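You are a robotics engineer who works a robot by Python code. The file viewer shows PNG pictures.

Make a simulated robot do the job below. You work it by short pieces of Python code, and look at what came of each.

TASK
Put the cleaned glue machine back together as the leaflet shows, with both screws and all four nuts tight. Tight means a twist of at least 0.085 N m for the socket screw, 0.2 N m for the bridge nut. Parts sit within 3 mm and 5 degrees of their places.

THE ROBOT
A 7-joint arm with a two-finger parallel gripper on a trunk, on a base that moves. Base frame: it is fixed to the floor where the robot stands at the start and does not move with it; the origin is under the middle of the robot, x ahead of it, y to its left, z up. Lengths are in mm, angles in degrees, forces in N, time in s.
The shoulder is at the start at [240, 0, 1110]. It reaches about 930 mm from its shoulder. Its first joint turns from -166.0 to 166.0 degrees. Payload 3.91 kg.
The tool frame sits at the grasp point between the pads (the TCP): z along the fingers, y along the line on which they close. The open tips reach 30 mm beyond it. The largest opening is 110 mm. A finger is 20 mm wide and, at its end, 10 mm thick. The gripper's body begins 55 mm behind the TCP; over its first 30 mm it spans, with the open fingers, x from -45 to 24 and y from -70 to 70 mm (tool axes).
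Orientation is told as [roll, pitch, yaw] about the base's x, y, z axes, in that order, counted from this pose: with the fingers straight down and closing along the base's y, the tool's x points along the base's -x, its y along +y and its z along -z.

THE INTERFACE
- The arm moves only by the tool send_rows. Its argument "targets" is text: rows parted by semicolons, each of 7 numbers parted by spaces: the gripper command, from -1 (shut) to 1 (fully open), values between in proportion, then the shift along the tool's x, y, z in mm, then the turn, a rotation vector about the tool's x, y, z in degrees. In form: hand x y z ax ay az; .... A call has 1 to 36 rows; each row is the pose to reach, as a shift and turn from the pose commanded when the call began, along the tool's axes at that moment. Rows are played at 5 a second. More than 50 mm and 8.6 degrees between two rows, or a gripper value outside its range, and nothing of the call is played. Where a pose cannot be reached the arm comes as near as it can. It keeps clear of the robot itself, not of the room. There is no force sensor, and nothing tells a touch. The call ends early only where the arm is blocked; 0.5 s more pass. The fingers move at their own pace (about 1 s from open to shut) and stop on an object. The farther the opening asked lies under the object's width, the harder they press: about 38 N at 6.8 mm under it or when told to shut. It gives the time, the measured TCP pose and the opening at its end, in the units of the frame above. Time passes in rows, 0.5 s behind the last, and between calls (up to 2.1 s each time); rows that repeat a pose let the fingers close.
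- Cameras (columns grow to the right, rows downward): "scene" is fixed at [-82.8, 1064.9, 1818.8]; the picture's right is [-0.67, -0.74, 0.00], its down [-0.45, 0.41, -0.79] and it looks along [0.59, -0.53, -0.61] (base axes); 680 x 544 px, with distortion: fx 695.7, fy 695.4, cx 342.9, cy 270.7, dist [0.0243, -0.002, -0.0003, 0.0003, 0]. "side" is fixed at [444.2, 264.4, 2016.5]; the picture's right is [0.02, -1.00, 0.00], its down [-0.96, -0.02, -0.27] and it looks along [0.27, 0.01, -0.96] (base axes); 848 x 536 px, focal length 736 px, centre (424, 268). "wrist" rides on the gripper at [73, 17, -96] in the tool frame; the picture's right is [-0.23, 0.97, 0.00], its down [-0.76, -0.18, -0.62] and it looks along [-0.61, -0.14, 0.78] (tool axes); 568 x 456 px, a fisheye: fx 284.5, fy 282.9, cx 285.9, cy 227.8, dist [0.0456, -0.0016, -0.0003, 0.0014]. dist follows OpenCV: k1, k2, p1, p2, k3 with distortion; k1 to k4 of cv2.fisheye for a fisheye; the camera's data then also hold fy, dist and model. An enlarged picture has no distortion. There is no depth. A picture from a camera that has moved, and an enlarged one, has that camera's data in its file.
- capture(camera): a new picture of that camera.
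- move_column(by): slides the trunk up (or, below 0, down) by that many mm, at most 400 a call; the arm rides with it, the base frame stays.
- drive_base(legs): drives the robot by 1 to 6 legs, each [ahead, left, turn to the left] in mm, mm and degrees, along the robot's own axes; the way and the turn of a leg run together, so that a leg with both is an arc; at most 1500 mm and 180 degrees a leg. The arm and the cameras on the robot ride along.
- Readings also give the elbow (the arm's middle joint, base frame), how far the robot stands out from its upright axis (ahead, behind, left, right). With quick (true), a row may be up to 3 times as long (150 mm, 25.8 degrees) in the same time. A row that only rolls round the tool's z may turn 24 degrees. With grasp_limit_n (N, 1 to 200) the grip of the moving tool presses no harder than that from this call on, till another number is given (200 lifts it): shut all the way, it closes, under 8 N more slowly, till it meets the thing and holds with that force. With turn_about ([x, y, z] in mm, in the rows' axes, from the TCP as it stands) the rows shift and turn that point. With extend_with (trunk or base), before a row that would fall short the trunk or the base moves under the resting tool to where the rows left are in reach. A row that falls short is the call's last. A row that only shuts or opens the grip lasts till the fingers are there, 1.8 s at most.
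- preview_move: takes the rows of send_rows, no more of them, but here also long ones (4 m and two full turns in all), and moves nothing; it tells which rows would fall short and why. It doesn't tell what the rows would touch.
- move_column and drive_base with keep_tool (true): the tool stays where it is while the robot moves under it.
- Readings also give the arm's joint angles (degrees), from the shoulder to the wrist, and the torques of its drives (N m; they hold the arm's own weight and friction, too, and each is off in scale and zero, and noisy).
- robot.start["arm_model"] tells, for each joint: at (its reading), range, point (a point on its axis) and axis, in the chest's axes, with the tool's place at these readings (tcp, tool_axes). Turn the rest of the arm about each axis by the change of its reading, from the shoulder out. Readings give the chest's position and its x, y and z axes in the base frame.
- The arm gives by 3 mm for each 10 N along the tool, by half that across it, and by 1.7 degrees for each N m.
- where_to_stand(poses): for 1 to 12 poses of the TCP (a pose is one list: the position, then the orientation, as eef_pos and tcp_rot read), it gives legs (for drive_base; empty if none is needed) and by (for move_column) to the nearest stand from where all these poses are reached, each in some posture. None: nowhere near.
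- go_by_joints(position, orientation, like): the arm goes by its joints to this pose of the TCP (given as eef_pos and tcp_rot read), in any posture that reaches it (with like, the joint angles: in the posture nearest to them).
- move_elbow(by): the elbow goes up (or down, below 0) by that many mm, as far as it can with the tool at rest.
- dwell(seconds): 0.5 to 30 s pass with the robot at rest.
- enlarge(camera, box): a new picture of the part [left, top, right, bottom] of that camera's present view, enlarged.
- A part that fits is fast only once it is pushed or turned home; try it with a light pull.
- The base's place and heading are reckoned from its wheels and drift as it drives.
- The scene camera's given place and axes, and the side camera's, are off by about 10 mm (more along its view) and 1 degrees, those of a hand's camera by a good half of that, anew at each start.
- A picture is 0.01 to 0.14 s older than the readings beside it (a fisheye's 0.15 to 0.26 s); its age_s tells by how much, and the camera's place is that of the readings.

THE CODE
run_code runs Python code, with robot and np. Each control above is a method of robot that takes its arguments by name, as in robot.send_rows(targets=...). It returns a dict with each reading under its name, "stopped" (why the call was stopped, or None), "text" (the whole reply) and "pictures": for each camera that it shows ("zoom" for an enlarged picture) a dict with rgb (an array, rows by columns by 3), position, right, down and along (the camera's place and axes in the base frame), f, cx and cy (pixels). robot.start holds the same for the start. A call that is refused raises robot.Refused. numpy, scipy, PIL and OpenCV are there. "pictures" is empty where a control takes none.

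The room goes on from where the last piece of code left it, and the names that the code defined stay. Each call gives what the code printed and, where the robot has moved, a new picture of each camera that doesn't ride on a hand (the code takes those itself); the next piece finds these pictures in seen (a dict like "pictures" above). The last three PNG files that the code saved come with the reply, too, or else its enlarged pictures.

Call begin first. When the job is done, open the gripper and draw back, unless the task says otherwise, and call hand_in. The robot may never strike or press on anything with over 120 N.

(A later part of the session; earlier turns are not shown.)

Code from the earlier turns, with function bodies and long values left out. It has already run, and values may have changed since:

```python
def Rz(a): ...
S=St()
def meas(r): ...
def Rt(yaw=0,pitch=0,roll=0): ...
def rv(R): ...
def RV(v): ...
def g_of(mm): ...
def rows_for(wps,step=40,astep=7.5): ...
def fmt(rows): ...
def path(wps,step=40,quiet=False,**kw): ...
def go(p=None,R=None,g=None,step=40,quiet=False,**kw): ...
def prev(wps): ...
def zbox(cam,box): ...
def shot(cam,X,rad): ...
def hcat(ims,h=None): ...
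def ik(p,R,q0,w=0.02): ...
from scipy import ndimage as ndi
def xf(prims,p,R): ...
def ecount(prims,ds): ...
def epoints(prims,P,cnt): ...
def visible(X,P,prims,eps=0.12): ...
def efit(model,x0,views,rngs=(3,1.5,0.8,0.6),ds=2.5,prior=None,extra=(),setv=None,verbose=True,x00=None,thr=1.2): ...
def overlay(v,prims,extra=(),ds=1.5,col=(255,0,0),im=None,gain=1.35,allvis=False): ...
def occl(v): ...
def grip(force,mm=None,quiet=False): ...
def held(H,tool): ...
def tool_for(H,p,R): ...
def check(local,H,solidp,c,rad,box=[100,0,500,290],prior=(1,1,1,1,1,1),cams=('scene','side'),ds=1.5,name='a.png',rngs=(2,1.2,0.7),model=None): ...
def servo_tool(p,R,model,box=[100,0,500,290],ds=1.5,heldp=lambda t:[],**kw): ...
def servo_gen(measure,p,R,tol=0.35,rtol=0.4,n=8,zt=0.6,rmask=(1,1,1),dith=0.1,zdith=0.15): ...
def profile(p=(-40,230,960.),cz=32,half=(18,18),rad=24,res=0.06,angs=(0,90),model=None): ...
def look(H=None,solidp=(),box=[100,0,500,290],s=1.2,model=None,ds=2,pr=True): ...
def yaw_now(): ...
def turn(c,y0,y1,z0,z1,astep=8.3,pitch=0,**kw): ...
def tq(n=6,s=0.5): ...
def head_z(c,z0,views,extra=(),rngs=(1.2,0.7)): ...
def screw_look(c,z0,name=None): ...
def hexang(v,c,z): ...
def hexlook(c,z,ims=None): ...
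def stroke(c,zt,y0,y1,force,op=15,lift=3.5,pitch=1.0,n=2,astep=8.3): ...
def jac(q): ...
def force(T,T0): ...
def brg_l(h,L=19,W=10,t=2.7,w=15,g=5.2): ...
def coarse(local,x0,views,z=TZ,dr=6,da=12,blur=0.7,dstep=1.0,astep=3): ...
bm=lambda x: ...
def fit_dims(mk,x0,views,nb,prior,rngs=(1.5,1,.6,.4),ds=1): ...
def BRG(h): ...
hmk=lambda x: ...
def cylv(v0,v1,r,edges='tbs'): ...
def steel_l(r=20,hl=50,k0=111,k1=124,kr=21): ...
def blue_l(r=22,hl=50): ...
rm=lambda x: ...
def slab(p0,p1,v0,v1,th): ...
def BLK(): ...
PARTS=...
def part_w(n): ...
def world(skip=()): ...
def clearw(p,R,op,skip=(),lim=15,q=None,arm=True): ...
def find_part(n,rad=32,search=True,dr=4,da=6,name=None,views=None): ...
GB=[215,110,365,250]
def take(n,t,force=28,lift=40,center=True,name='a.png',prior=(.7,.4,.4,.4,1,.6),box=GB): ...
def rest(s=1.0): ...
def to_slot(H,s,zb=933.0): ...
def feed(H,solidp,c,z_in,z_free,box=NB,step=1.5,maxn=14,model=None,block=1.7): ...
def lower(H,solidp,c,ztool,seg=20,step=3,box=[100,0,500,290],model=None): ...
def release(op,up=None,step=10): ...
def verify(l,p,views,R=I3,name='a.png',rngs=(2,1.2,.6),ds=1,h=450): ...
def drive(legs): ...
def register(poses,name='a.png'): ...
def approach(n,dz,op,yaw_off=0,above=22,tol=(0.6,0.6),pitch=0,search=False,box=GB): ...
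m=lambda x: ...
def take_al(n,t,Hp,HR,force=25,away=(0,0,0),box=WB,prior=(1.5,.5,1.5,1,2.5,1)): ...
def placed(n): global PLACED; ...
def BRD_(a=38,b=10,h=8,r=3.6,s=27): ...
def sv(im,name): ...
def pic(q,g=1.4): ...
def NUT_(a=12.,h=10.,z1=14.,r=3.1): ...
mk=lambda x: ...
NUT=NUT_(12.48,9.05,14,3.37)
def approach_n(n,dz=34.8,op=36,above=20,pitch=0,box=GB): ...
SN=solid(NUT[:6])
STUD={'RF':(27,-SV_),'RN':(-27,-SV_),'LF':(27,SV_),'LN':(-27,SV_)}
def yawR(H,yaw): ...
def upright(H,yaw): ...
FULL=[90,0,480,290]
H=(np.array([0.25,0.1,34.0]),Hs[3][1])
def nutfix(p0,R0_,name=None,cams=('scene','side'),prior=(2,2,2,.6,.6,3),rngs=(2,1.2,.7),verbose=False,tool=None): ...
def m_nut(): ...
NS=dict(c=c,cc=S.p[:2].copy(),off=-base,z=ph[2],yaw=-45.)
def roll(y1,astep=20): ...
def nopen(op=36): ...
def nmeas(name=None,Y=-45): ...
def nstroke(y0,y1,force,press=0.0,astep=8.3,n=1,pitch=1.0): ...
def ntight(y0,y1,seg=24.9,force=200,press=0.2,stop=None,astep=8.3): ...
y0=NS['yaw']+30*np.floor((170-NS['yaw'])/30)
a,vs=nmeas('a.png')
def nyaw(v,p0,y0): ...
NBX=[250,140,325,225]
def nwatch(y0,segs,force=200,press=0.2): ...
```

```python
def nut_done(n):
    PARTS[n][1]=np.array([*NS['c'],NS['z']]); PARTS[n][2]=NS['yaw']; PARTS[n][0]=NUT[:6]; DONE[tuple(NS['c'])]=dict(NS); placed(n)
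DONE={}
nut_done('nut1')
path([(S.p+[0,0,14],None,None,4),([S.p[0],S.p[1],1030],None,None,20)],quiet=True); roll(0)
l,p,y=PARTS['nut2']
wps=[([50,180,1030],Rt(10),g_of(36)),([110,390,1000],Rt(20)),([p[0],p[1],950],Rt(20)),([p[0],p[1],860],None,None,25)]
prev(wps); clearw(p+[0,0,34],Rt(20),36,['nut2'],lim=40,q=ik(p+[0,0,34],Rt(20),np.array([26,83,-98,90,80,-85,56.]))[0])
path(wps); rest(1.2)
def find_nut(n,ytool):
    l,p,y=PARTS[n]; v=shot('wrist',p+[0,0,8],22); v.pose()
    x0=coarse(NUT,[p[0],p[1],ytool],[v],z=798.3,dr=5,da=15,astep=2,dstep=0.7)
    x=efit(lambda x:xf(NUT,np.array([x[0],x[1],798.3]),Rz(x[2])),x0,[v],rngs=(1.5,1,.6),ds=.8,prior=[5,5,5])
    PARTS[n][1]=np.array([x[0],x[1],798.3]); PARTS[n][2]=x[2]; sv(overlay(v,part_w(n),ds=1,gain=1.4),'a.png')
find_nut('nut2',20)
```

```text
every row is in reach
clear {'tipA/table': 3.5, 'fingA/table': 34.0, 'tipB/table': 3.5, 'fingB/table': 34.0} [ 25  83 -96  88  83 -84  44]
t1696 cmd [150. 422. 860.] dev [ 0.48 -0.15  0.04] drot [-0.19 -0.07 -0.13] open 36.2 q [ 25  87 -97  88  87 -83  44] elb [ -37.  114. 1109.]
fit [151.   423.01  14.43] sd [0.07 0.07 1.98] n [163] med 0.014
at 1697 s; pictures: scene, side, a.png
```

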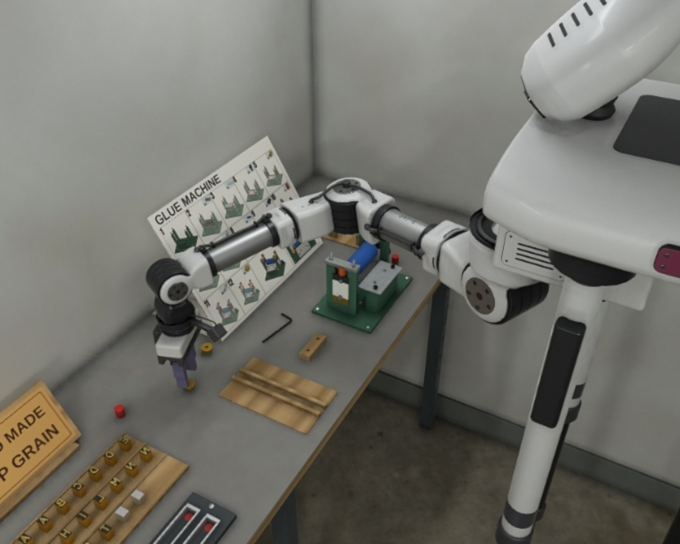

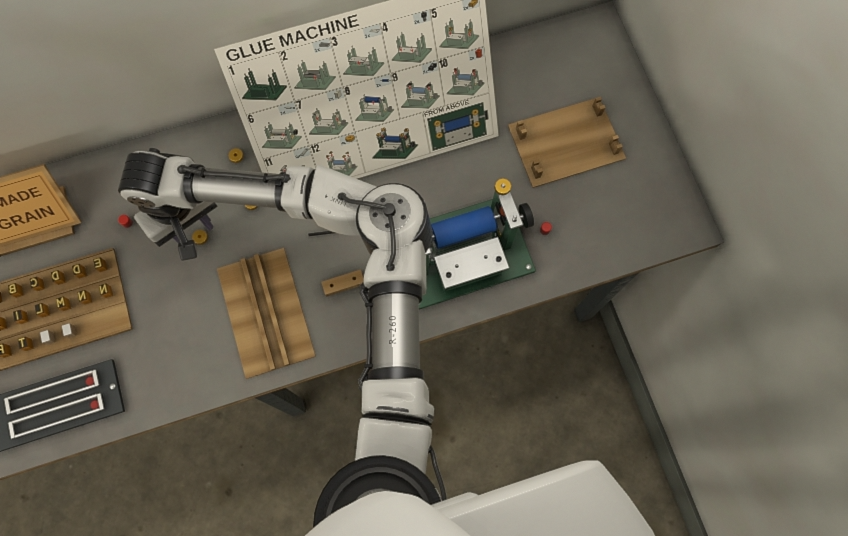

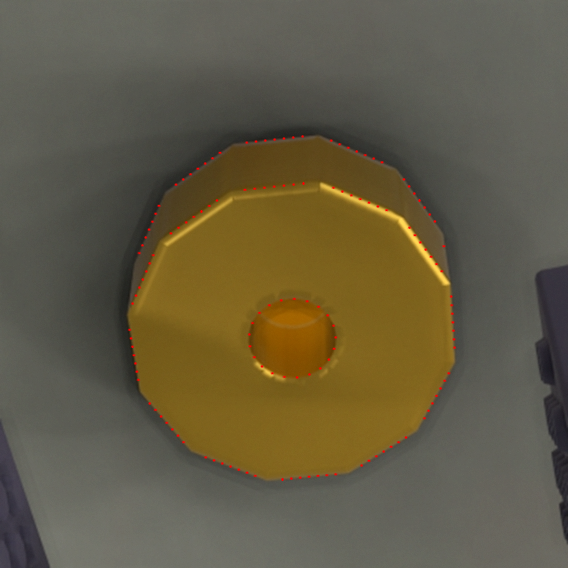

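```python
def approach_n(n,dz=34.8,op=36,above=20,pitch=0,box=GB,bias=0.75):
    l,p,y=PARTS[n]; Rg=Rt(y,pitch); pg=p+[0,0,dz-30]-Rg[:,2]*30; clearw(pg,Rg,op,[n])
    path([([pg[0],pg[1],max(S.p[2],pg[2]+above)],Rg,g_of(op)),(pg+[0,0,above],None,None,25)],quiet=True); rest(1.2)
    find_part(n,search=False,rad=22)
    l,p,y=PARTS[n]; Rg=Rt(y,pitch); pg=p+[0,0,dz-30]-Rg[:,2]*30+Rg[:,0]*bias; go(pg,Rg,step=8,quiet=True)
    return servo_tool(pg,Rg,part_w(n),box=box,ds=0.8,tol=(0.4,0.4),zt=0.6)
def nut_over(key,via):
    global H
    c=STUD[key]; H=(H[0]+[0.75,0.1,-0.9],H[1])
    pt,Rp=tool_for(H,[*c,961],upright(H,-45))
    wps=via+[([pt[0],pt[1],1028],Rp),(pt,None,None,12)]
    txt=robot.preview_move(targets=fmt(rows_for(wps,step=150,astep=25)))['text']; assert 'every row' in txt,txt
    path(wps); rest(1.2)
    H2,t,vs=check(NUT,H,SN,[*c,962],28,box=FULL,prior=(.5,.3,.5,.5,.7,1),ds=0.8,name='b.png'); print(H[0],H2[0]); H=H2
    return c
t,w=approach_n('nut2')
H=take('nut2',t,force=20,lift=40,prior=(.5,.3,.4,.4,.7,1))
c=nut_over('RN',[([S.p[0],S.p[1],950],None,None,25),([100,380,1020],Rt(10)),([50,180,1030],Rt(-10))])
```

```text
clear {'tipA/table': 4.3, 'tipB/table': 4.3} [ 24  84 -99  87  85 -81  49]
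fit [151.77 422.93  13.85] sd [0.08 0.07 2.09] n [147] med 0.013
  err [-0.74 -0.26 -0.82] [ 0.03  0.12 -0.25]
  err [0.03 0.4  0.09] [-0.31 -0.21  0.29]
opening 23.9
fit [ 0.12  0.02 -0.15 -0.03  0.24  0.01] sd [0.23 0.12 0.32 0.37 0.57 0.96] n [131] med 0.089
H [-0.95  0.   34.71] -> [-1.06  0.02 34.86] part rot [-0.08  0.26 13.85]
t1714 cmd [-27.51 -75.05 994.96] dev [-1.73  0.15 -0.11] drot [-0.05  0.06 -0.33] open 22.8 q [ 97  94 -82 110  96 -96  58] elb [-387. -123. 1155.]
fit [-1.28 -0.48  0.09 -0.01  0.03  0.05] sd [0.17 0.18 0.39 0.06 0.05 0.05] n [322] med 0.201
fit [-0.04 -0.13 -0.1   0.1  -0.19  0.29] sd [0.17 0.13 0.16 0.43 0.43 0.94] n [120, 105, 71] med 0.152
tool [-29.99 -75.8  995.7 ] dev [-2.48 -0.75  0.75] part [-29.49 -75.97 961.65] [ -0.04  -0.44 -44.5 ]
[-0.31  0.12 33.96] [-0.28 -0.02 34.05]
at 1716 s; pictures: scene, side, a.png, b.png
```

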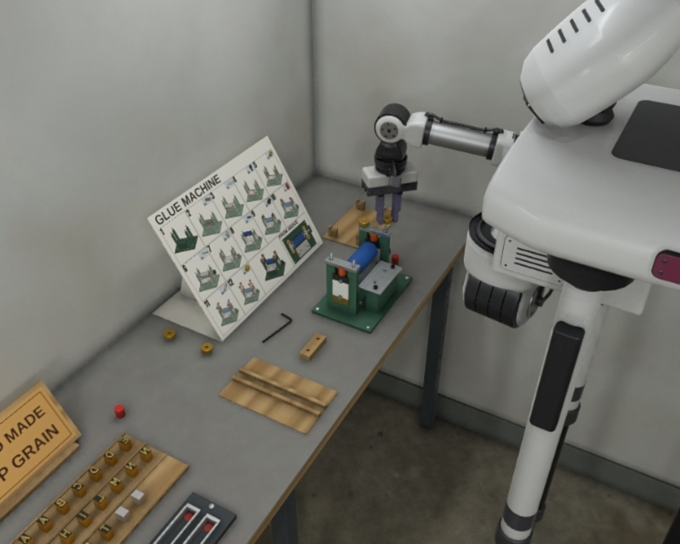

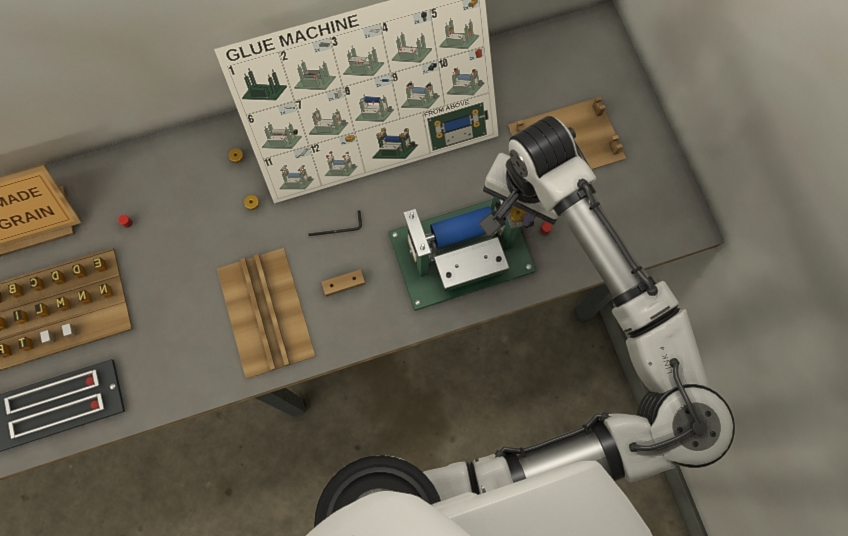

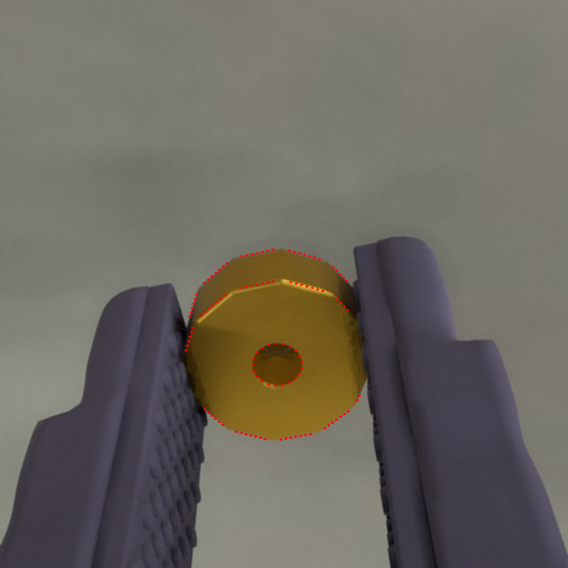

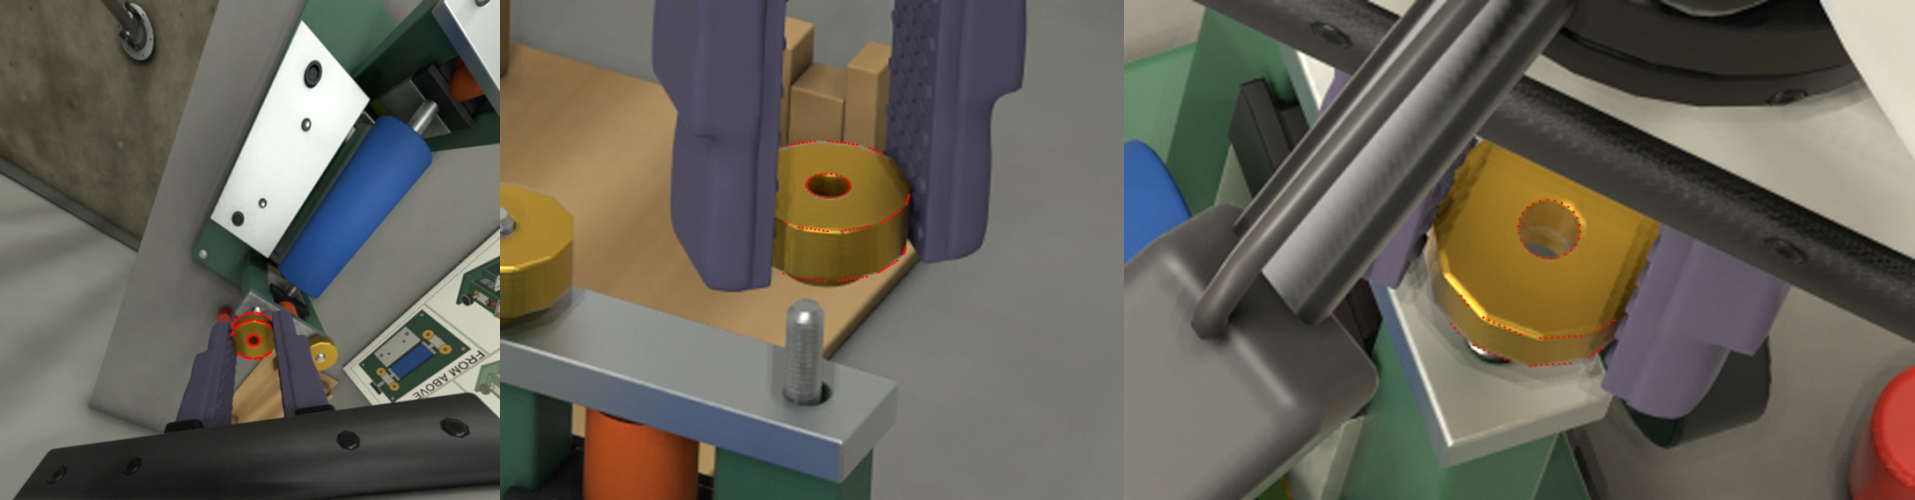

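```python
def nut_feed(c,Y=-45):
    global NS
    t,vs=servo_gen(m_nut,[*c,956.5],upright(H,Y),tol=0.4,rtol=0.45,zt=1.0,rmask=(1,1,0))
    t,(ph,Rh),vs=m_nut(); D=[ph-S.p]
    for i in range(20):
        d=np.mean(D,0); st=1.4 if ph[2]>950 else (2.5 if ph[2]>944.5 else 1.1)
        go([c[0]-d[0],c[1]-d[1],S.p[2]-st],step=0.8,quiet=True); rest(1.0); t,(ph,Rh),vs=m_nut(); lag=(ph-S.p)[2]-d[2]
        print(i,'nut',ph-[*c,0],'lag',round(lag,2),S.last['joint torques'][:3])
        if lag>1.4: break
        if ph[2]>943: D.append(ph-S.p)
    d=np.mean(D,0); NS=dict(c=c,cc=np.array(c)-d[:2],off=-d[2],z=ph[2],yaw=float(Y)); S.yaw=Y
    nutfix(ph,Rh,'a.png'); print(NS); return ph[2]<941.6
ok=nut_feed(c); print(ok)
```

```text
err [ 2.49  0.98 -5.05] [0.19 0.36 0.  ]
  err [-0.42 -0.33  0.34] [-0.24  0.08  0.  ]
0 nut [  0.69   0.44 954.67] lag -0.09 [0.04, 15.08, 8.45]
1 nut [  0.76   0.31 953.14] lag -0.17 [-0.01, 15.25, 8.63]
2 nut [  0.44  -0.49 951.77] lag -0.09 [0.03, 15.1, 9.01]
3 nut [  0.58  -0.55 948.86] lag -1.57 [-0.22, 15.16, 8.46]
4 nut [  0.19   0.18 946.63] lag -0.99 [0.14, 15.1, 8.48]
5 nut [  0.48  -0.51 944.45] lag -0.5 [0.26, 15.1, 8.35]
6 nut [  0.51  -0.55 943.27] lag -0.51 [-0.04, 15.21, 9.06]
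7 nut [  0.21  -0.03 942.43] lag -0.19 [0.08, 15.08, 8.64]
8 nut [ -0.09  -0.13 940.89] lag -0.63 [-1.23, 14.68, 9.1]
9 nut [ -0.08  -0.14 940.85] lag 0.43 [-0.96, 13.8, 7.83]
10 nut [ -0.11  -0.08 940.96] lag 1.64 [-1.27, 13.67, 7.28]
{'c': (-27, -75.07), 'cc': array([-26.2 , -74.48]), 'off': np.float64(34.48768624268361), 'z': np.float64(940.9605707920159), 'yaw': -45.0}
True
at 1737 s; pictures: scene, side, a.png
```

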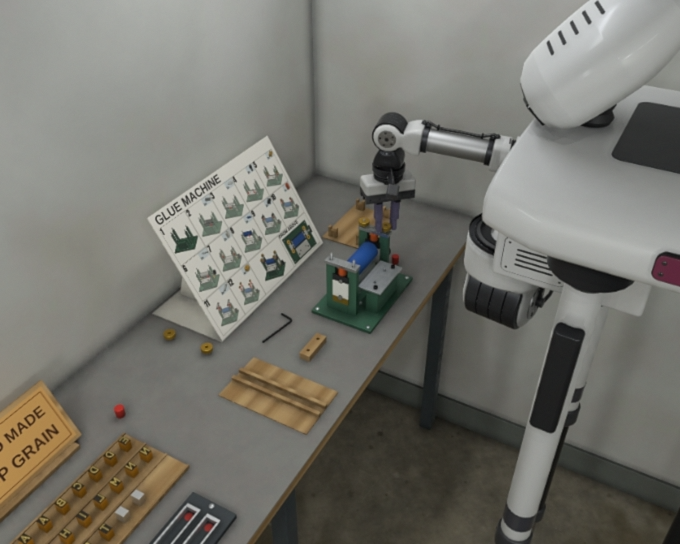

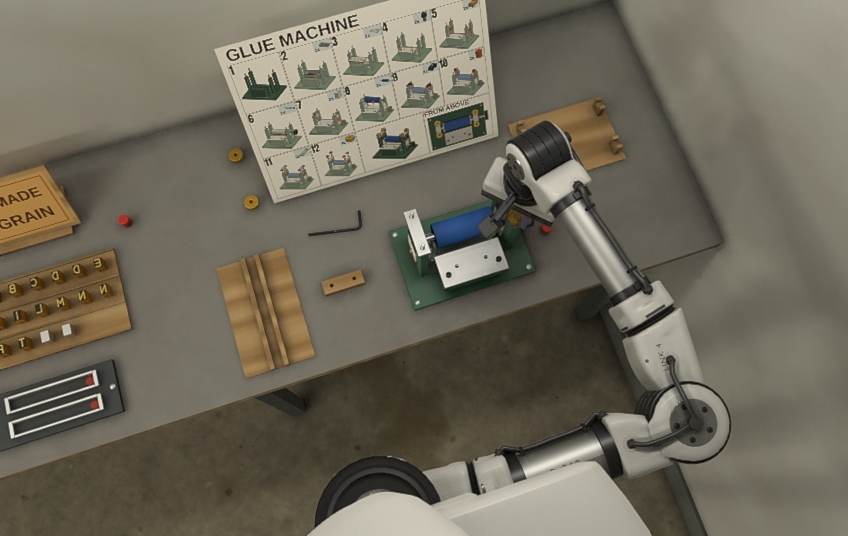

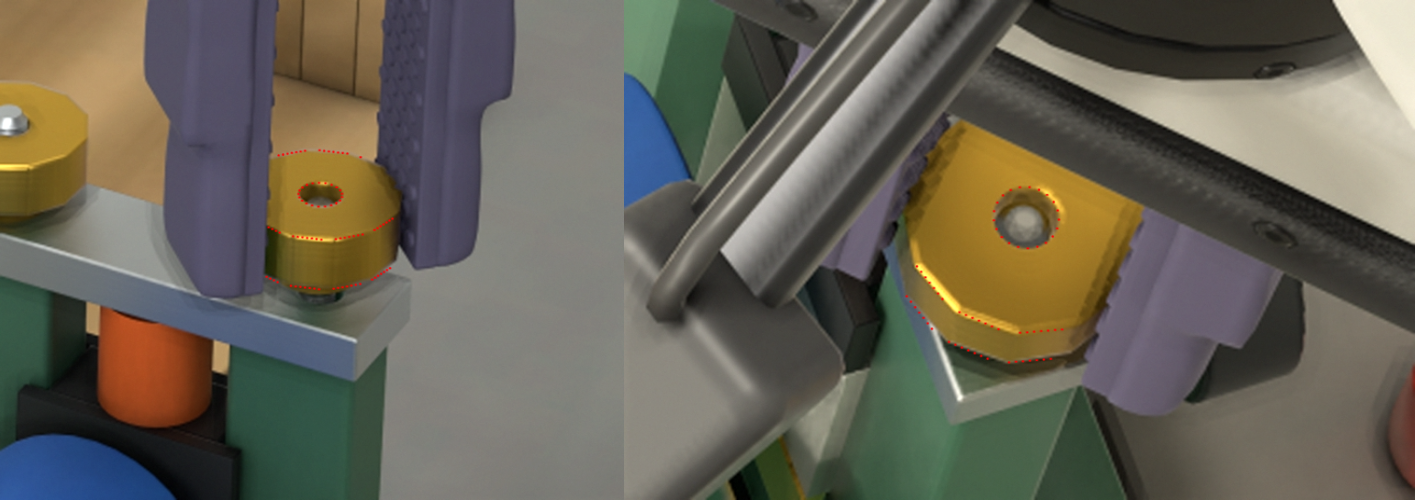

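```python
def nrun(ytop=165,ybot=-135,first=True,zstop=938.15):
    if first:
        turn(NS['cc'],S.yaw,ybot,S.p[2]+0.3,S.p[2]+0.1); S.yaw=ybot; NS['yaw']=ybot; nopen(); a,vs=nmeas()
    for i in range(7):
        if NS['z']<zstop: break
        nstroke(ytop,ybot,20,press=1.0 if NS['z']>940.3 else 0.4); nopen(); a,vs=nmeas('a.png'); NS['yaw']+=a
nrun()
```

```text
nut [-0.11 -0.19] z 940.67 yaw off 6.0 contrast 0.104
stroke 165 -135 F 20 op 24.3 22.9 t7 [0.04, 0.0] drot [ 0.    0.   -0.03] tq [-0.17, 15.07, 8.64, 1.53, 0.51, -0.34]
  nut [-0.16 -0.16] z 939.94 yaw off -5.0 contrast 0.079
stroke 165 -135 F 20 op 24.6 24.6 t7 [-0.03, -0.06] drot [ 0.07  0.07 -0.13] tq [-0.23, 15.04, 8.25, 1.06, 0.17, -0.1]
  nut [-0.17 -0.12] z 939.25 yaw off -6.0 contrast 0.069
stroke 165 -135 F 20 op 24.2 23.1 t7 [0.06, 0.0] drot [-0.14  0.14 -0.43] tq [-1.37, 14.53, 8.08, 1.73, 0.61, 0.09]
  nut [-0.16 -0.17] z 938.45 yaw off 6.0 contrast 0.111
stroke 165 -135 F 20 op 24.4 24.5 t7 [0.02, -0.09] drot [ 0.21 -0.07 -0.03] tq [0.15, 14.5, 8.44, 1.08, 0.02, -0.17]
  nut [-0.17 -0.14] z 937.69 yaw off 6.0 contrast 0.116
at 1820 s; pictures: scene, side, a.png
```

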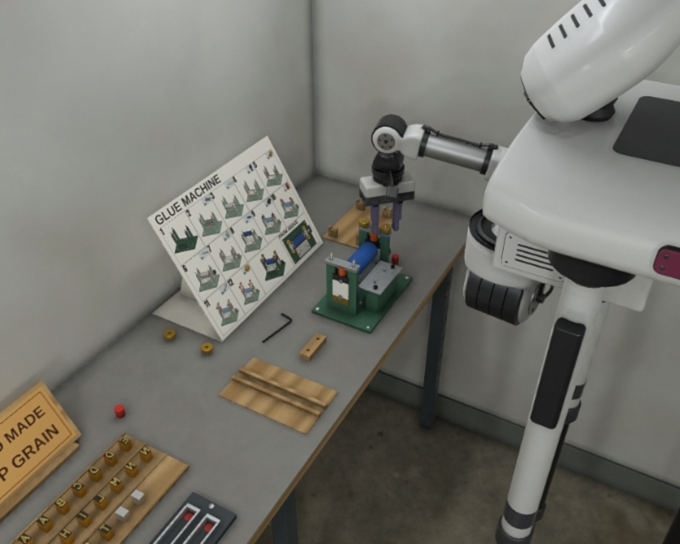

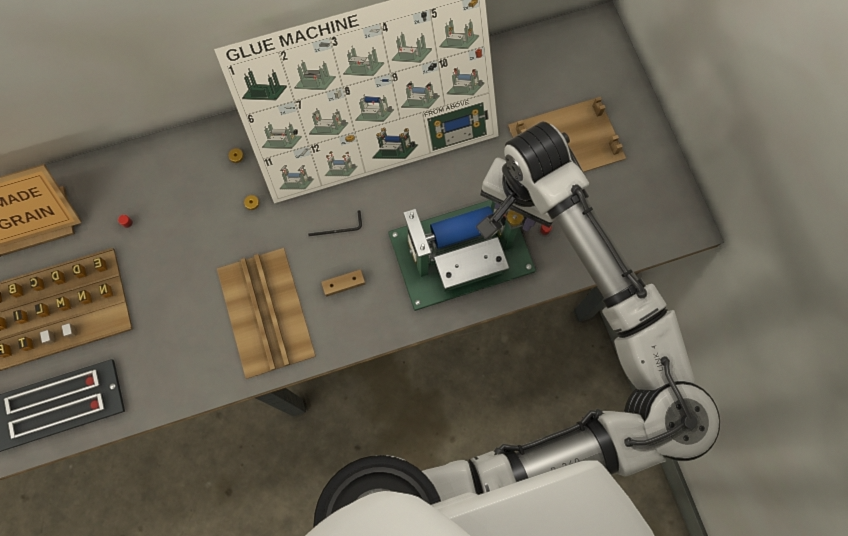

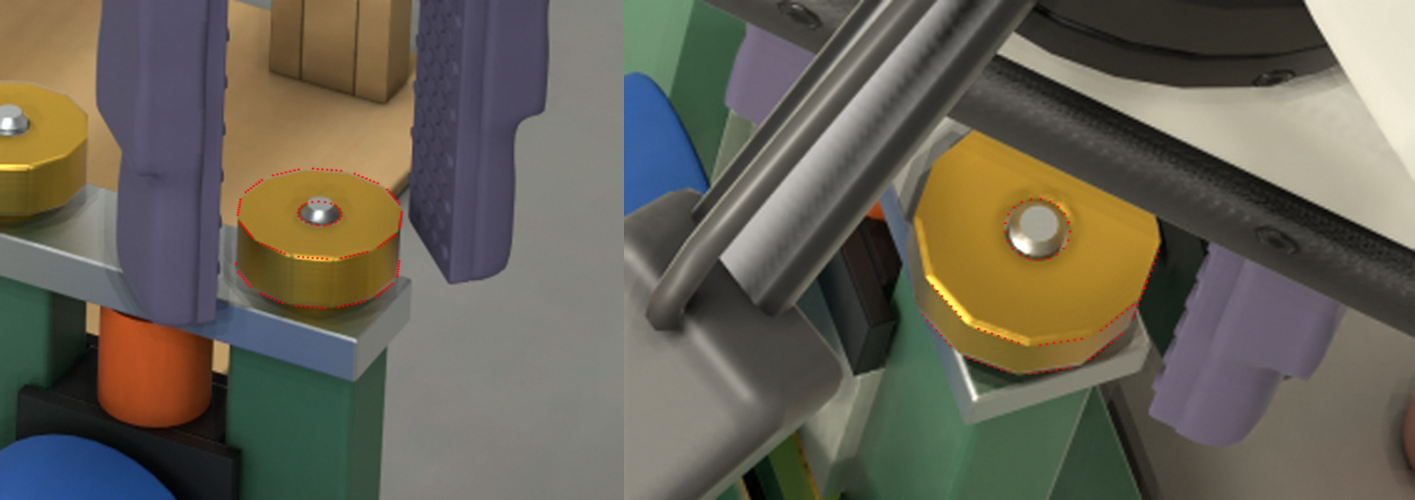

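```python
def nfinal(ytop=170,ybot=-138,goal=0.36,press=0.2):
    zt=NS['z']+NS['off']; cc=NS['cc']; p0=np.array([*NS['c'],NS['z']])
    y0=NS['yaw']+30*np.floor((ytop-5-NS['yaw'])/30)
    roll(y0); path([([cc[0],cc[1],zt],None,None,2),(None,),(None,)],quiet=True); rest(0.8)
    ny,im=nyaw(zbox('wrist',NBX),p0,y0); print('open: nut yaw',round(ny,1),'hand',y0)
    if ny>ytop+3: ny-=30
    roll(ny); y=ny; ims=[im]
    grip(7,quiet=True); grip(200,quiet=True); rest(0.5); T=[0,0]; res='range'
    while y-12>ybot:
        s=12 if max(T[-2:])>0.17 or y-24<ybot else 24
        r=turn(cc,y,y-s,zt-press,zt-press); y-=s; S.yaw=y; T.append(r['joint torques'][6])
        if s==12:
            rest(0.6); n2,im=nyaw(zbox('wrist',NBX),p0,ny-s*0.6); ims.append(im); mv=ny-n2; ny=n2
        else: mv=None; ny-=s
        print('  hand',round(y,1),'nut',round(ny,1),'t7',T[-1],'op',r['opening'],'moved',mv and round(mv,1))
        if mv is not None and mv<5 and max(T[-3:])>0.2: res='slip'; break
        if np.mean(T[-2:])>=goal: res='goal'; break
    nopen(); rest(0.6); n2,im=nyaw(zbox('wrist',NBX),p0,ny); ims.append(im); print(res,'open: nut yaw',round(n2,1)); NS['yaw']=n2
    sv(hcat(ims[-6:],300),'b.png'); return res
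res=nfinal()
if res=='range': res=nfinal()
a,vs=nmeas('a.png')
```

```text
open: nut yaw 140.9 hand 141.0
  hand 116.9 nut 116.9 t7 0.0 op 23.4 moved None
  hand 92.9 nut 92.9 t7 -0.05 op 23.4 moved None
  hand 68.9 nut 68.9 t7 0.01 op 23.4 moved None
  hand 44.9 nut 44.9 t7 -0.06 op 22.8 moved None
  hand 20.9 nut 20.9 t7 0.02 op 22.8 moved None
  hand -3.1 nut -3.1 t7 0.1 op 22.8 moved None
  hand -27.1 nut -27.1 t7 0.11 op 22.8 moved None
  hand -51.1 nut -51.1 t7 0.21 op 22.8 moved None
  hand -63.1 nut -68.9 t7 0.28 op 22.8 moved 17.8
  hand -75.1 nut -81.1 t7 0.11 op 22.8 moved 12.2
  hand -87.1 nut -92.9 t7 0.27 op 22.8 moved 11.8
  hand -99.1 nut -104.8 t7 0.26 op 22.8 moved 11.9
  hand -111.1 nut -116.7 t7 0.31 op 22.8 moved 11.9
  hand -123.1 nut -128.7 t7 0.34 op 22.8 moved 12.0
  hand -135.1 nut -140.5 t7 0.29 op 22.8 moved 11.8
range open: nut yaw -140.5
open: nut yaw 160.1 hand 159.50496626624005
  hand 136.1 nut 136.1 t7 0.13 op 22.7 moved None
  hand 112.1 nut 112.1 t7 0.45 op 22.9 moved None
  hand 100.1 nut 95.7 t7 0.54 op 23.0 moved 16.4
goal open: nut yaw 95.4
  nut [-0.15 -0.09] z 937.22 yaw off 0.0 contrast 0.084
at 1867 s; pictures: scene, side, b.png, a.png
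```

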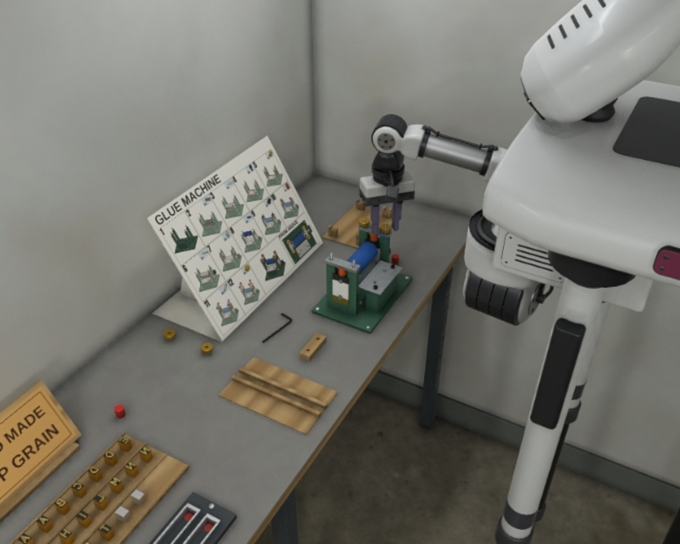

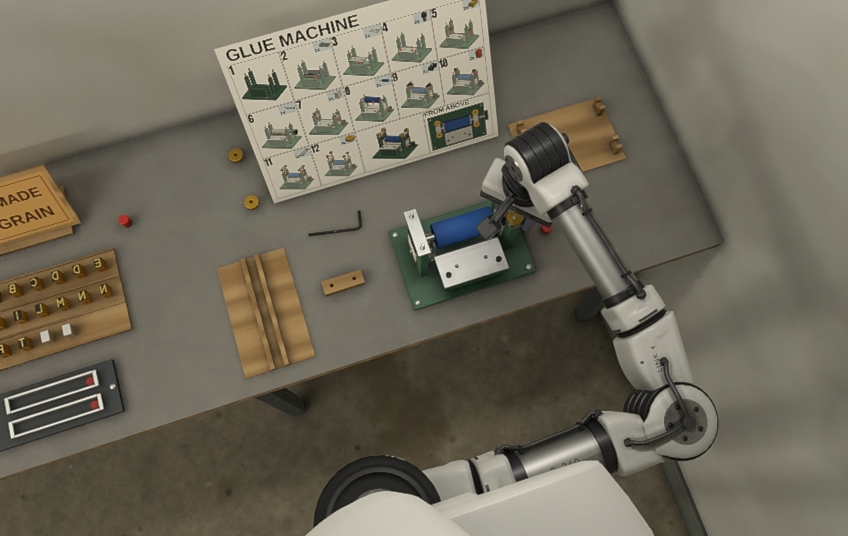

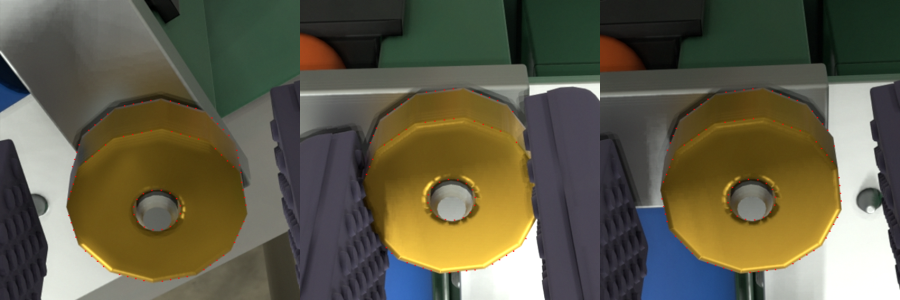

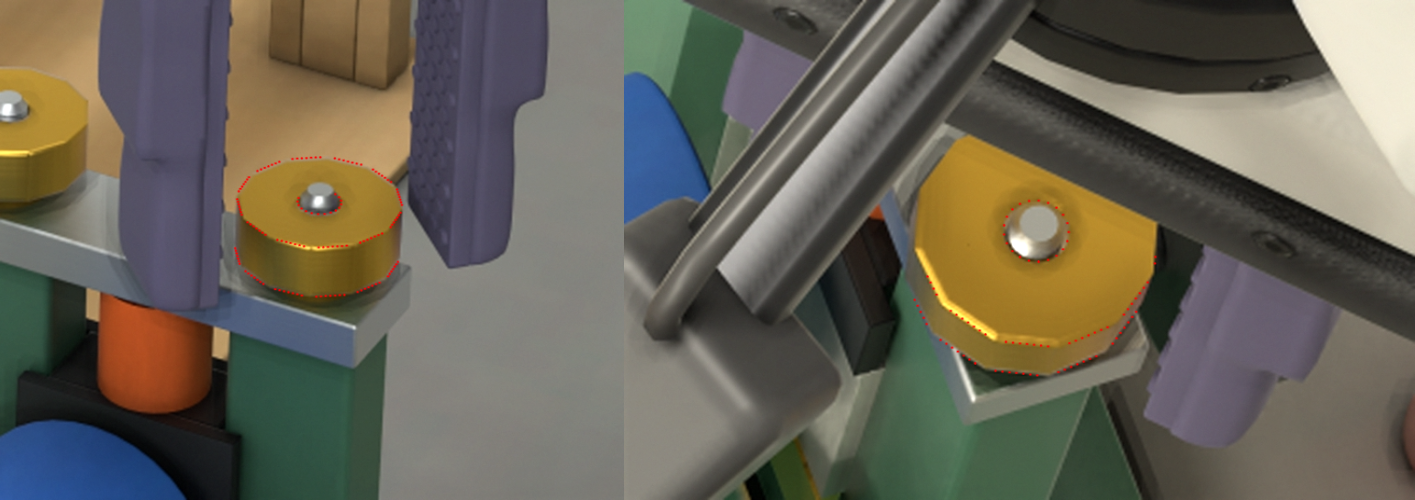

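```python
nut_done('nut2')
path([(S.p+[0,0,14],None,None,4),([S.p[0],S.p[1],1030],None,None,20)],quiet=True); roll(0)
import io,contextlib
print([(q['t'],q['c'],q['h'],rv(q['R'])) for q in world()['leaf']])
for n in ('nut3','nut4'):
    l,p,y=PARTS[n]
    for pi in (0,10,-10,20,-20):
        row=[]
        for yy in range(-90,181,30):
            Rg=Rt(yy,pi); pg=p+[0,0,6]-Rg[:,2]*30
            with contextlib.redirect_stdout(io.StringIO()):
                o=clearw(pg,Rg,34,[n],lim=60,q=ik(pg,Rg,np.array([30,85,-95,70,85,-84,45.-yy]))[0])
            o={k:v for k,v in o.items() if 'table' not in k}; k=min(o,key=o.get) if o else None
            row.append(f"{yy}:{o[k] if k else 99:.0f}{k[:4] if k else ''}")
        print(n,pi,' '.join(row))
vs=[shot('scene',[230,310,830],90),shot('side',[230,310,830],90)]
sv(hcat([overlay(q,[dict(s,e=None) for s in world()['leaf']]+part_w('nut3')+part_w('nut4'),ds=2) for q in vs],600),'a.png')
```

```text
[('b', array([248.35,  75.  , 932.53]), array([  5.  , 209.  , 157.65]), array([ 0.  , 29.65,  0.  ])), ('b', array([271.  ,  75.  , 802.15]), array([101.  , 209.  ,   3.85]), array([0., 0., 0.]))]
nut3 0 -90:6side -60:4side -30:2side 0:5fing 30:-5body 60:-4body 90:12body 120:7cam/ 150:-5cam/ 180:-1cam/
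nut3 10 -90:-5body -60:-5side -30:-5side 0:-5body 30:-5body 60:1body 90:26tipA 120:14tipB 150:1cam/ 180:-1cam/
nut3 -10 -90:12side -60:14tipA -30:7tipA 0:5fing 30:-2body 60:-5body 90:-5body 120:-5cam/ 150:-5cam/ 180:-5body
nut3 20 -90:-5body -60:-5body -30:-30wris 0:-20wris 30:-4body 60:14tipA 90:26tipA 120:15tipB 150:8tipB 180:5fing
nut3 -20 -90:26side -60:15tipA -30:8tipA 0:5fing 30:0fing 60:-5body 90:-5body 120:-5body 150:-30wris 180:-20wris
nut4 0 -90:-19wris -60:-19wris -30:-19wris 0:-19wris 30:-19wris 60:-19wris 90:-19wris 120:-19wris 150:-19wris 180:-19wris
nut4 10 -90:-46wris -60:-59wris -30:-44fore 0:-26fore 30:-6fore 60:-3cam/ 90:-5cam/ 120:-5cam/ 150:-5body 180:-5body
nut4 -10 -90:15side -60:6body -30:-5body 0:-5body 30:-12wris 60:-28wris 90:-46wris 120:-59wris 150:-44fore 180:-30cam/
nut4 20 -90:-52wris -60:-60fore -30:-59fore 0:-36wris 30:-24wris 60:-8wris 90:-4cam/ 120:-5cam/ 150:-3cam/ 180:-5body
nut4 -20 -90:30tipA -60:18tipA -30:-1body 0:-5body 30:-5wris 60:-17wris 90:-52wris 120:-60fore 150:-59fore 180:-53cam/
at 1870 s; pictures: scene, side, a.png
```

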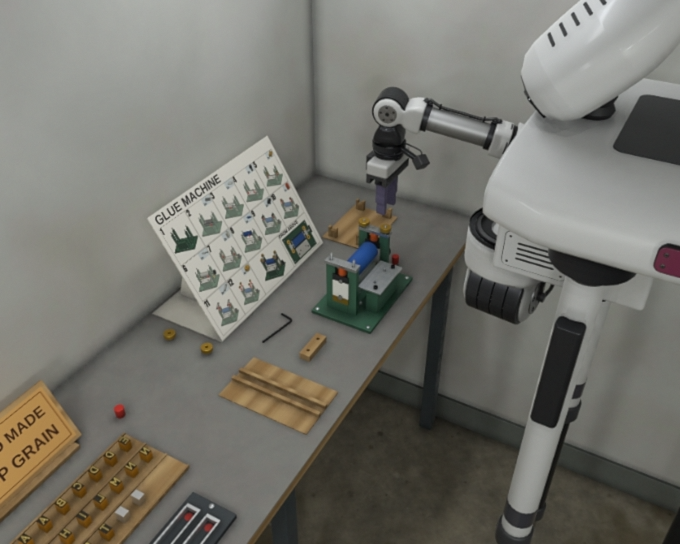

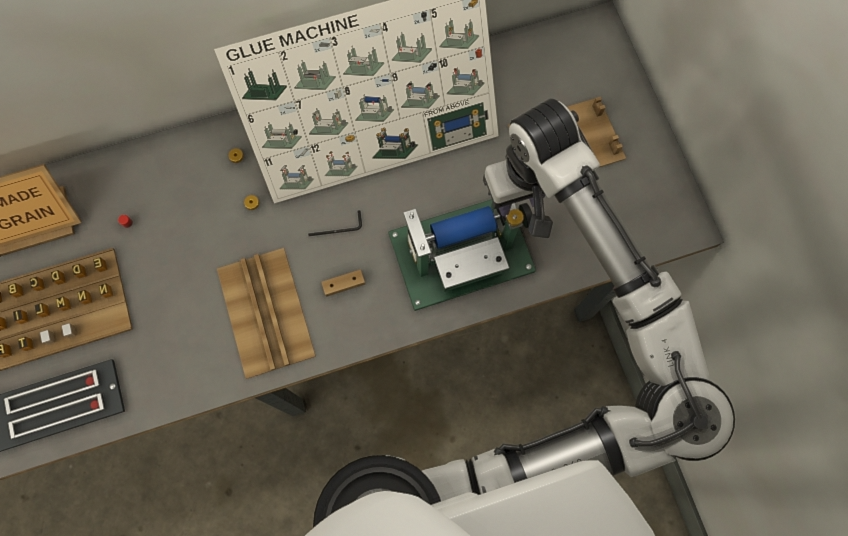

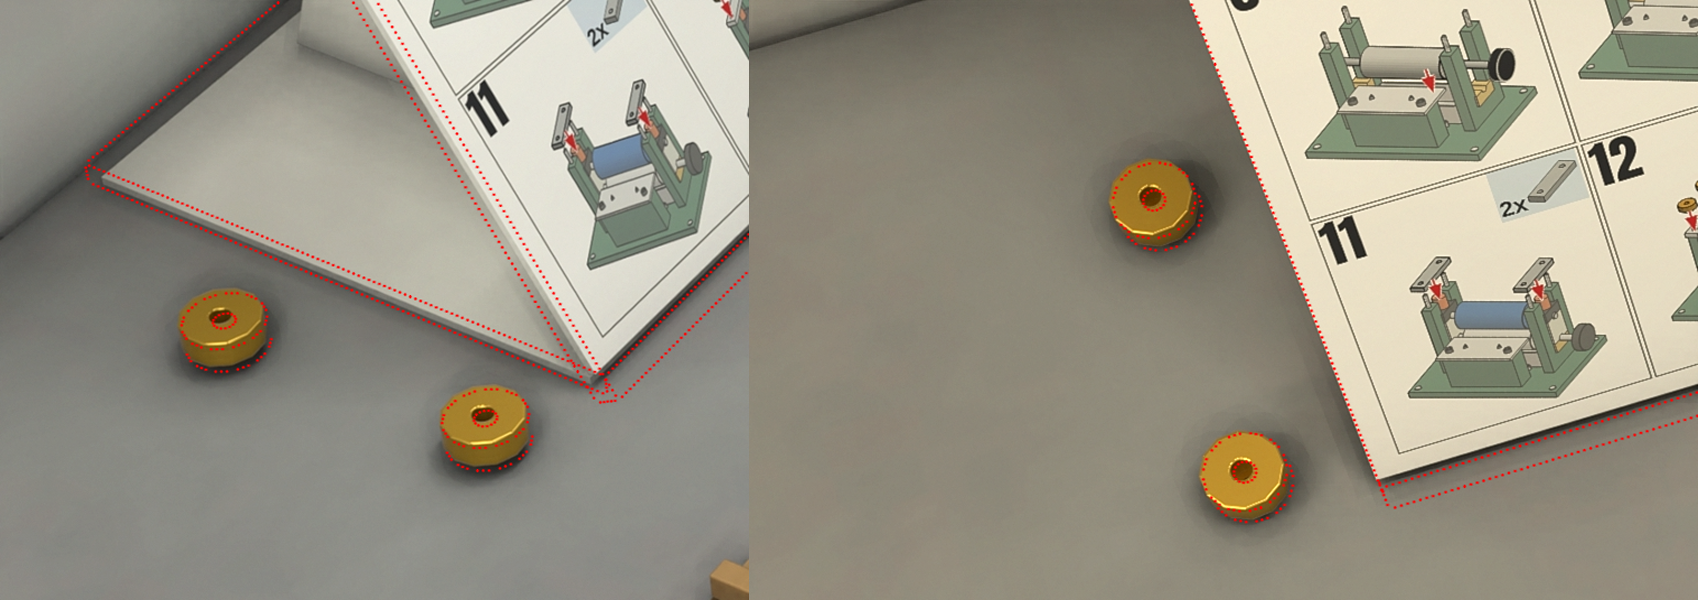

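```python
def checkpath(wps,skip,op=36,lim=20):
    q=np.array(S.last['joint angles'],float); worst={}
    for g,pp,RR in rows_for(wps,step=30,astep=12):
        q=ik(pp,RR,q)[0]
        with contextlib.redirect_stdout(io.StringIO()): o=clearw(pp,RR,op,skip,lim=lim,q=q)
        for k,v in o.items(): worst[k]=min(v,worst.get(k,99))
    print('worst',worst,np.round(q)); txt=robot.preview_move(targets=fmt(rows_for(wps,step=150,astep=25)))['text']; assert 'every row' in txt,txt
l,p,y=PARTS['nut3']; Rg=Rt(90,10); pg=p+[0,0,6]-Rg[:,2]*30
wps=[([50,180,1030],Rt(30),g_of(34)),([110,360,1000],Rg),([170,pg[1]+5,920],),(pg+[0,0,26],None,None,20)]
checkpath(wps,['nut3'],34); path(wps); rest(1.2)
find_nut('nut3',90)
l,p,y=PARTS['nut3']; Rg=Rt(y,10); pg=p+[0,0,6]-Rg[:,2]*30; clearw(pg,Rg,34,['nut3'],lim=30)
```

```text
worst {} [ 29.  87. -98.  84.  82. -90. -35.]
t1875 cmd [185.   326.21 859.84] dev [-0.87 -1.55  0.1 ] drot [0.1  0.   0.07] open 33.9 q [ 30  89 -99  85  84 -89 -35] elb [ -50.   89. 1118.]
fit [184.82 322.72  95.56] sd [0.07 0.07 1.99] n [163] med 0.016
clear {'tipA/table': 3.6, 'tipA/leaf': 29.5, 'tipB/table': 3.6, 'tipB/leaf': 26.2} [  29   88 -101   84   82  -87  -39]
at 1876 s; pictures: scene, side, a.png
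```

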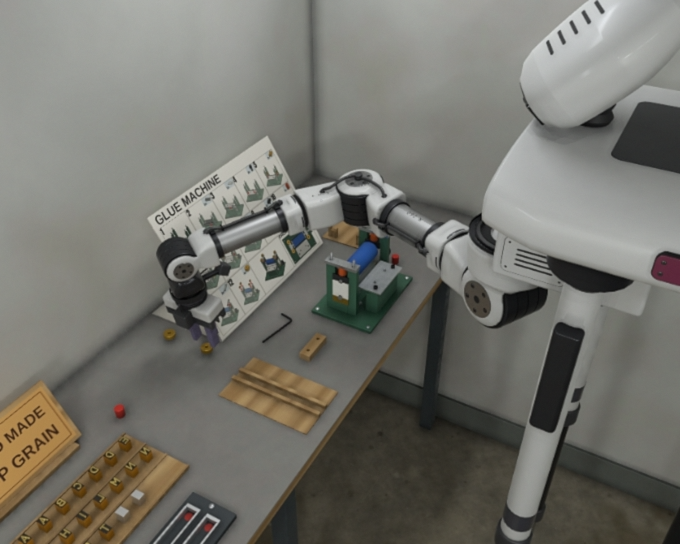

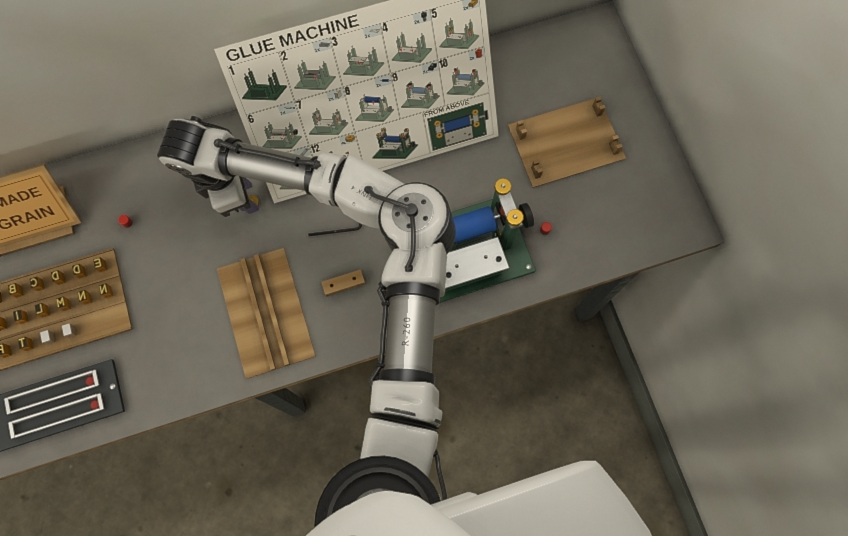

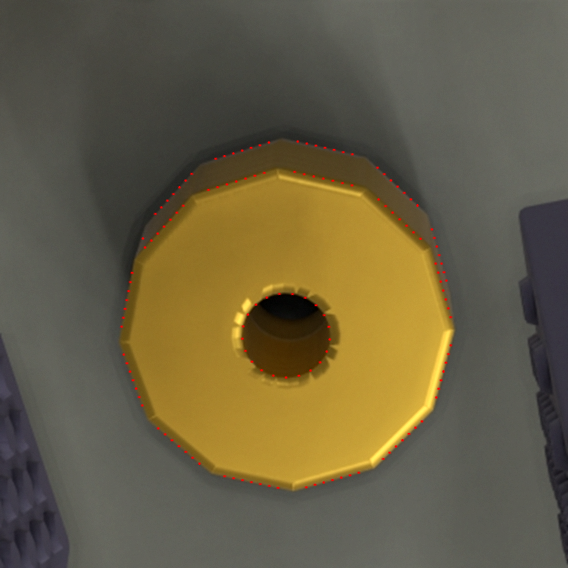

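```python
def set_down(n,H,xy,op=36):
    Rn=held(H,(S.p,S.R))[1]; z=Rn[:,2]; Rn=RV(np.degrees(np.cross(z,[0,0,1.])))@Rn
    pt,Rp=tool_for(H,[*xy,798.3],Rn)
    path([([pt[0],pt[1],S.p[2]],Rp,None,25),(pt+[0,0,6],None,None,12)],quiet=True); rest(1.0)
    dv=np.mean([meas(rest(0.5))[0][2]-S.p[2]]); print('dev z',dv)
    go(pt+[0,0,-0.9-0.5*dv],step=1.5,quiet=True); rest(0.8); print('down',meas(S.last)[0]-S.p,S.last['joint torques'])
    path([(None,None,g_of(op)),(None,)],quiet=True); rest(0.6)
    PARTS[n][1]=np.array([*xy,798.3]); PARTS[n][2]=np.degrees(np.arctan2(Rn[1,0],Rn[0,0]))
    path([(S.p+[0,0,10],None,None,4),(S.p+[0,0,30],None,None,10)],quiet=True)
t,w=approach_n('nut3',dz=36,op=34,pitch=10)
H=take('nut3',t,force=20,lift=30,prior=(.5,.3,.4,.4,.7,1))
set_down('nut3',H,(150,425))
path([([150,425,862],Rt(40))],quiet=True); rest(1.2)
find_nut('nut3',40)
```

```text
clear {'tipA/table': 3.6, 'tipB/table': 3.6} [  29   88 -101   84   82  -87  -39]
fit [185.23 322.91  95.98] sd [0.08 0.08 2.15] n [142] med 0.032
  err [ 0.18  0.18 -0.44] [-0.14 -0.02  0.3 ]
opening 23.6
fit [ 0.86 -0.07  0.06  0.08  0.41  0.  ] sd [0.18 0.12 0.34 0.38 0.6  0.95] n [129] med 0.089
H [-1.94 -0.   36.31] -> [-2.78 -0.07 36.11] part rot [-0.29  0.37 96.08]
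dev z -0.03540919106785623
down [ 1.05 -1.06  0.85] [-0.3, 17.07, 7.85, 1.35, 0.02, -0.21, 0.03]
fit [151.17 425.2   42.82] sd [0.07 0.07 1.98] n [170] med 0.024
at 1899 s; pictures: scene, side, a.png
```

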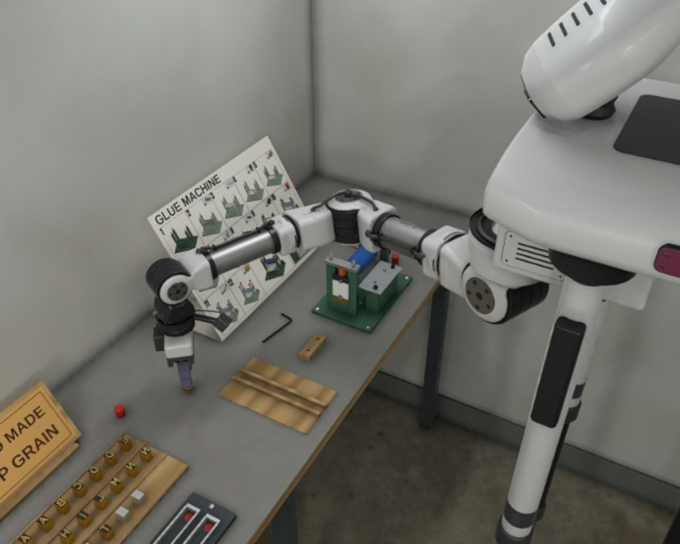

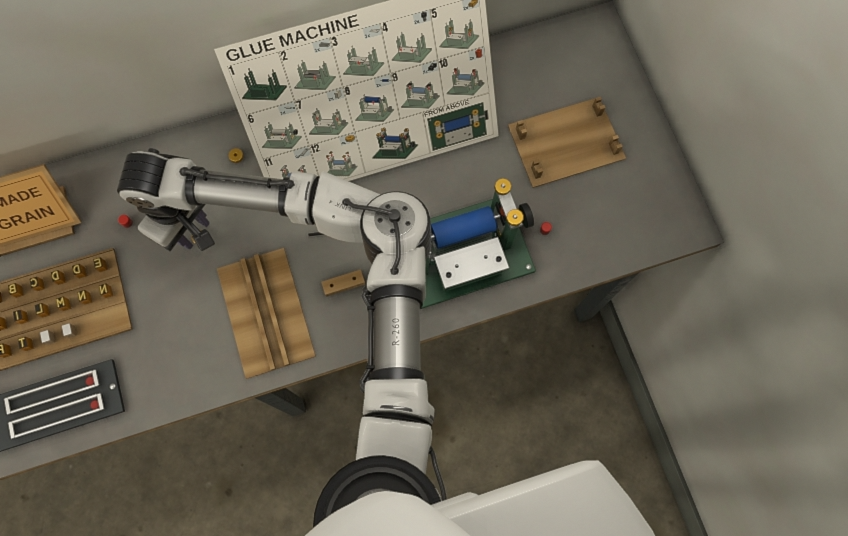

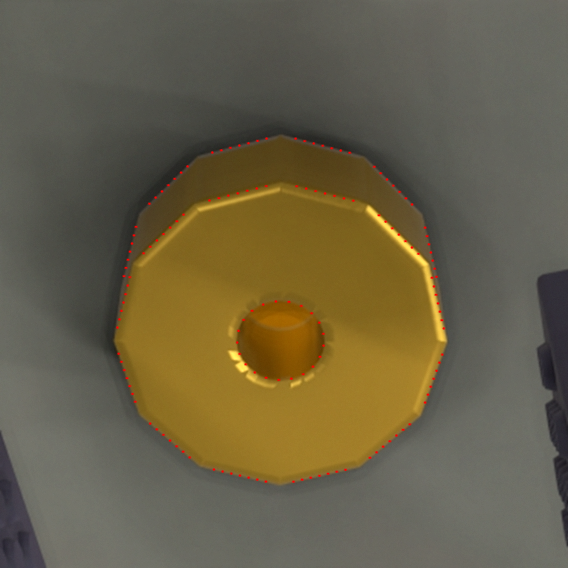

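```python
t,w=approach_n('nut3')
H=take('nut3',t,force=20,lift=40,prior=(.5,.3,.4,.4,.7,1),name=None)
c=nut_over('LF',[([S.p[0],S.p[1],950],None,None,25),([100,380,1020],Rt(10)),([50,180,1030],Rt(-20))])
print(S.last['joint angles'])
```

```text
clear {'tipA/table': 4.3, 'tipB/table': 4.3} [ 25  80 -94  87  81 -85  21]
fit [152.26 424.72  42.72] sd [0.09 0.09 2.35] n [147] med 0.088
  err [-0.82  0.7   0.11] [-0.09  0.11  0.04]
  err [-0.21 -0.14 -0.12] [-0.08  0.08  0.06]
opening 23.8
fit [ 0.09  0.02 -0.14 -0.02  0.29  0.02] sd [0.23 0.12 0.32 0.37 0.55 0.95] n [129] med 0.065
H [-0.43  0.   34.92] -> [-0.51  0.02 35.06] part rot [-0.19  0.69 42.69]
t1916 cmd [ 26.9   74.98 995.16] dev [ 0.18 -1.64 -0.22] drot [ 0.06  0.23 -0.23] open 23.8 q [ 80  94 -82 116  97 -95  82] elb [-282. -112. 1166.]
fit [-0.15  0.19  0.27  0.    0.   -0.05] sd [0.15 0.19 0.28 0.06 0.05 0.04] n [351] med 0.25
fit [-0.17 -0.12 -0.1  -0.01 -0.47  0.06] sd [0.14 0.12 0.15 0.41 0.41 0.92] n [129, 117, 75] med 0.145
tool [ 26.75  73.94 995.7 ] dev [-0.15 -1.04  0.54] part [ 26.57  74.08 961.44] [ -0.22  -0.31 -45.09]
[ 0.24  0.12 34.16] [ 0.41 -0.   34.26]
[79.9, 93.9, -82.4, 116.1, 96.6, -95.1, 81.8]
at 1917 s; pictures: scene, side, b.png
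```

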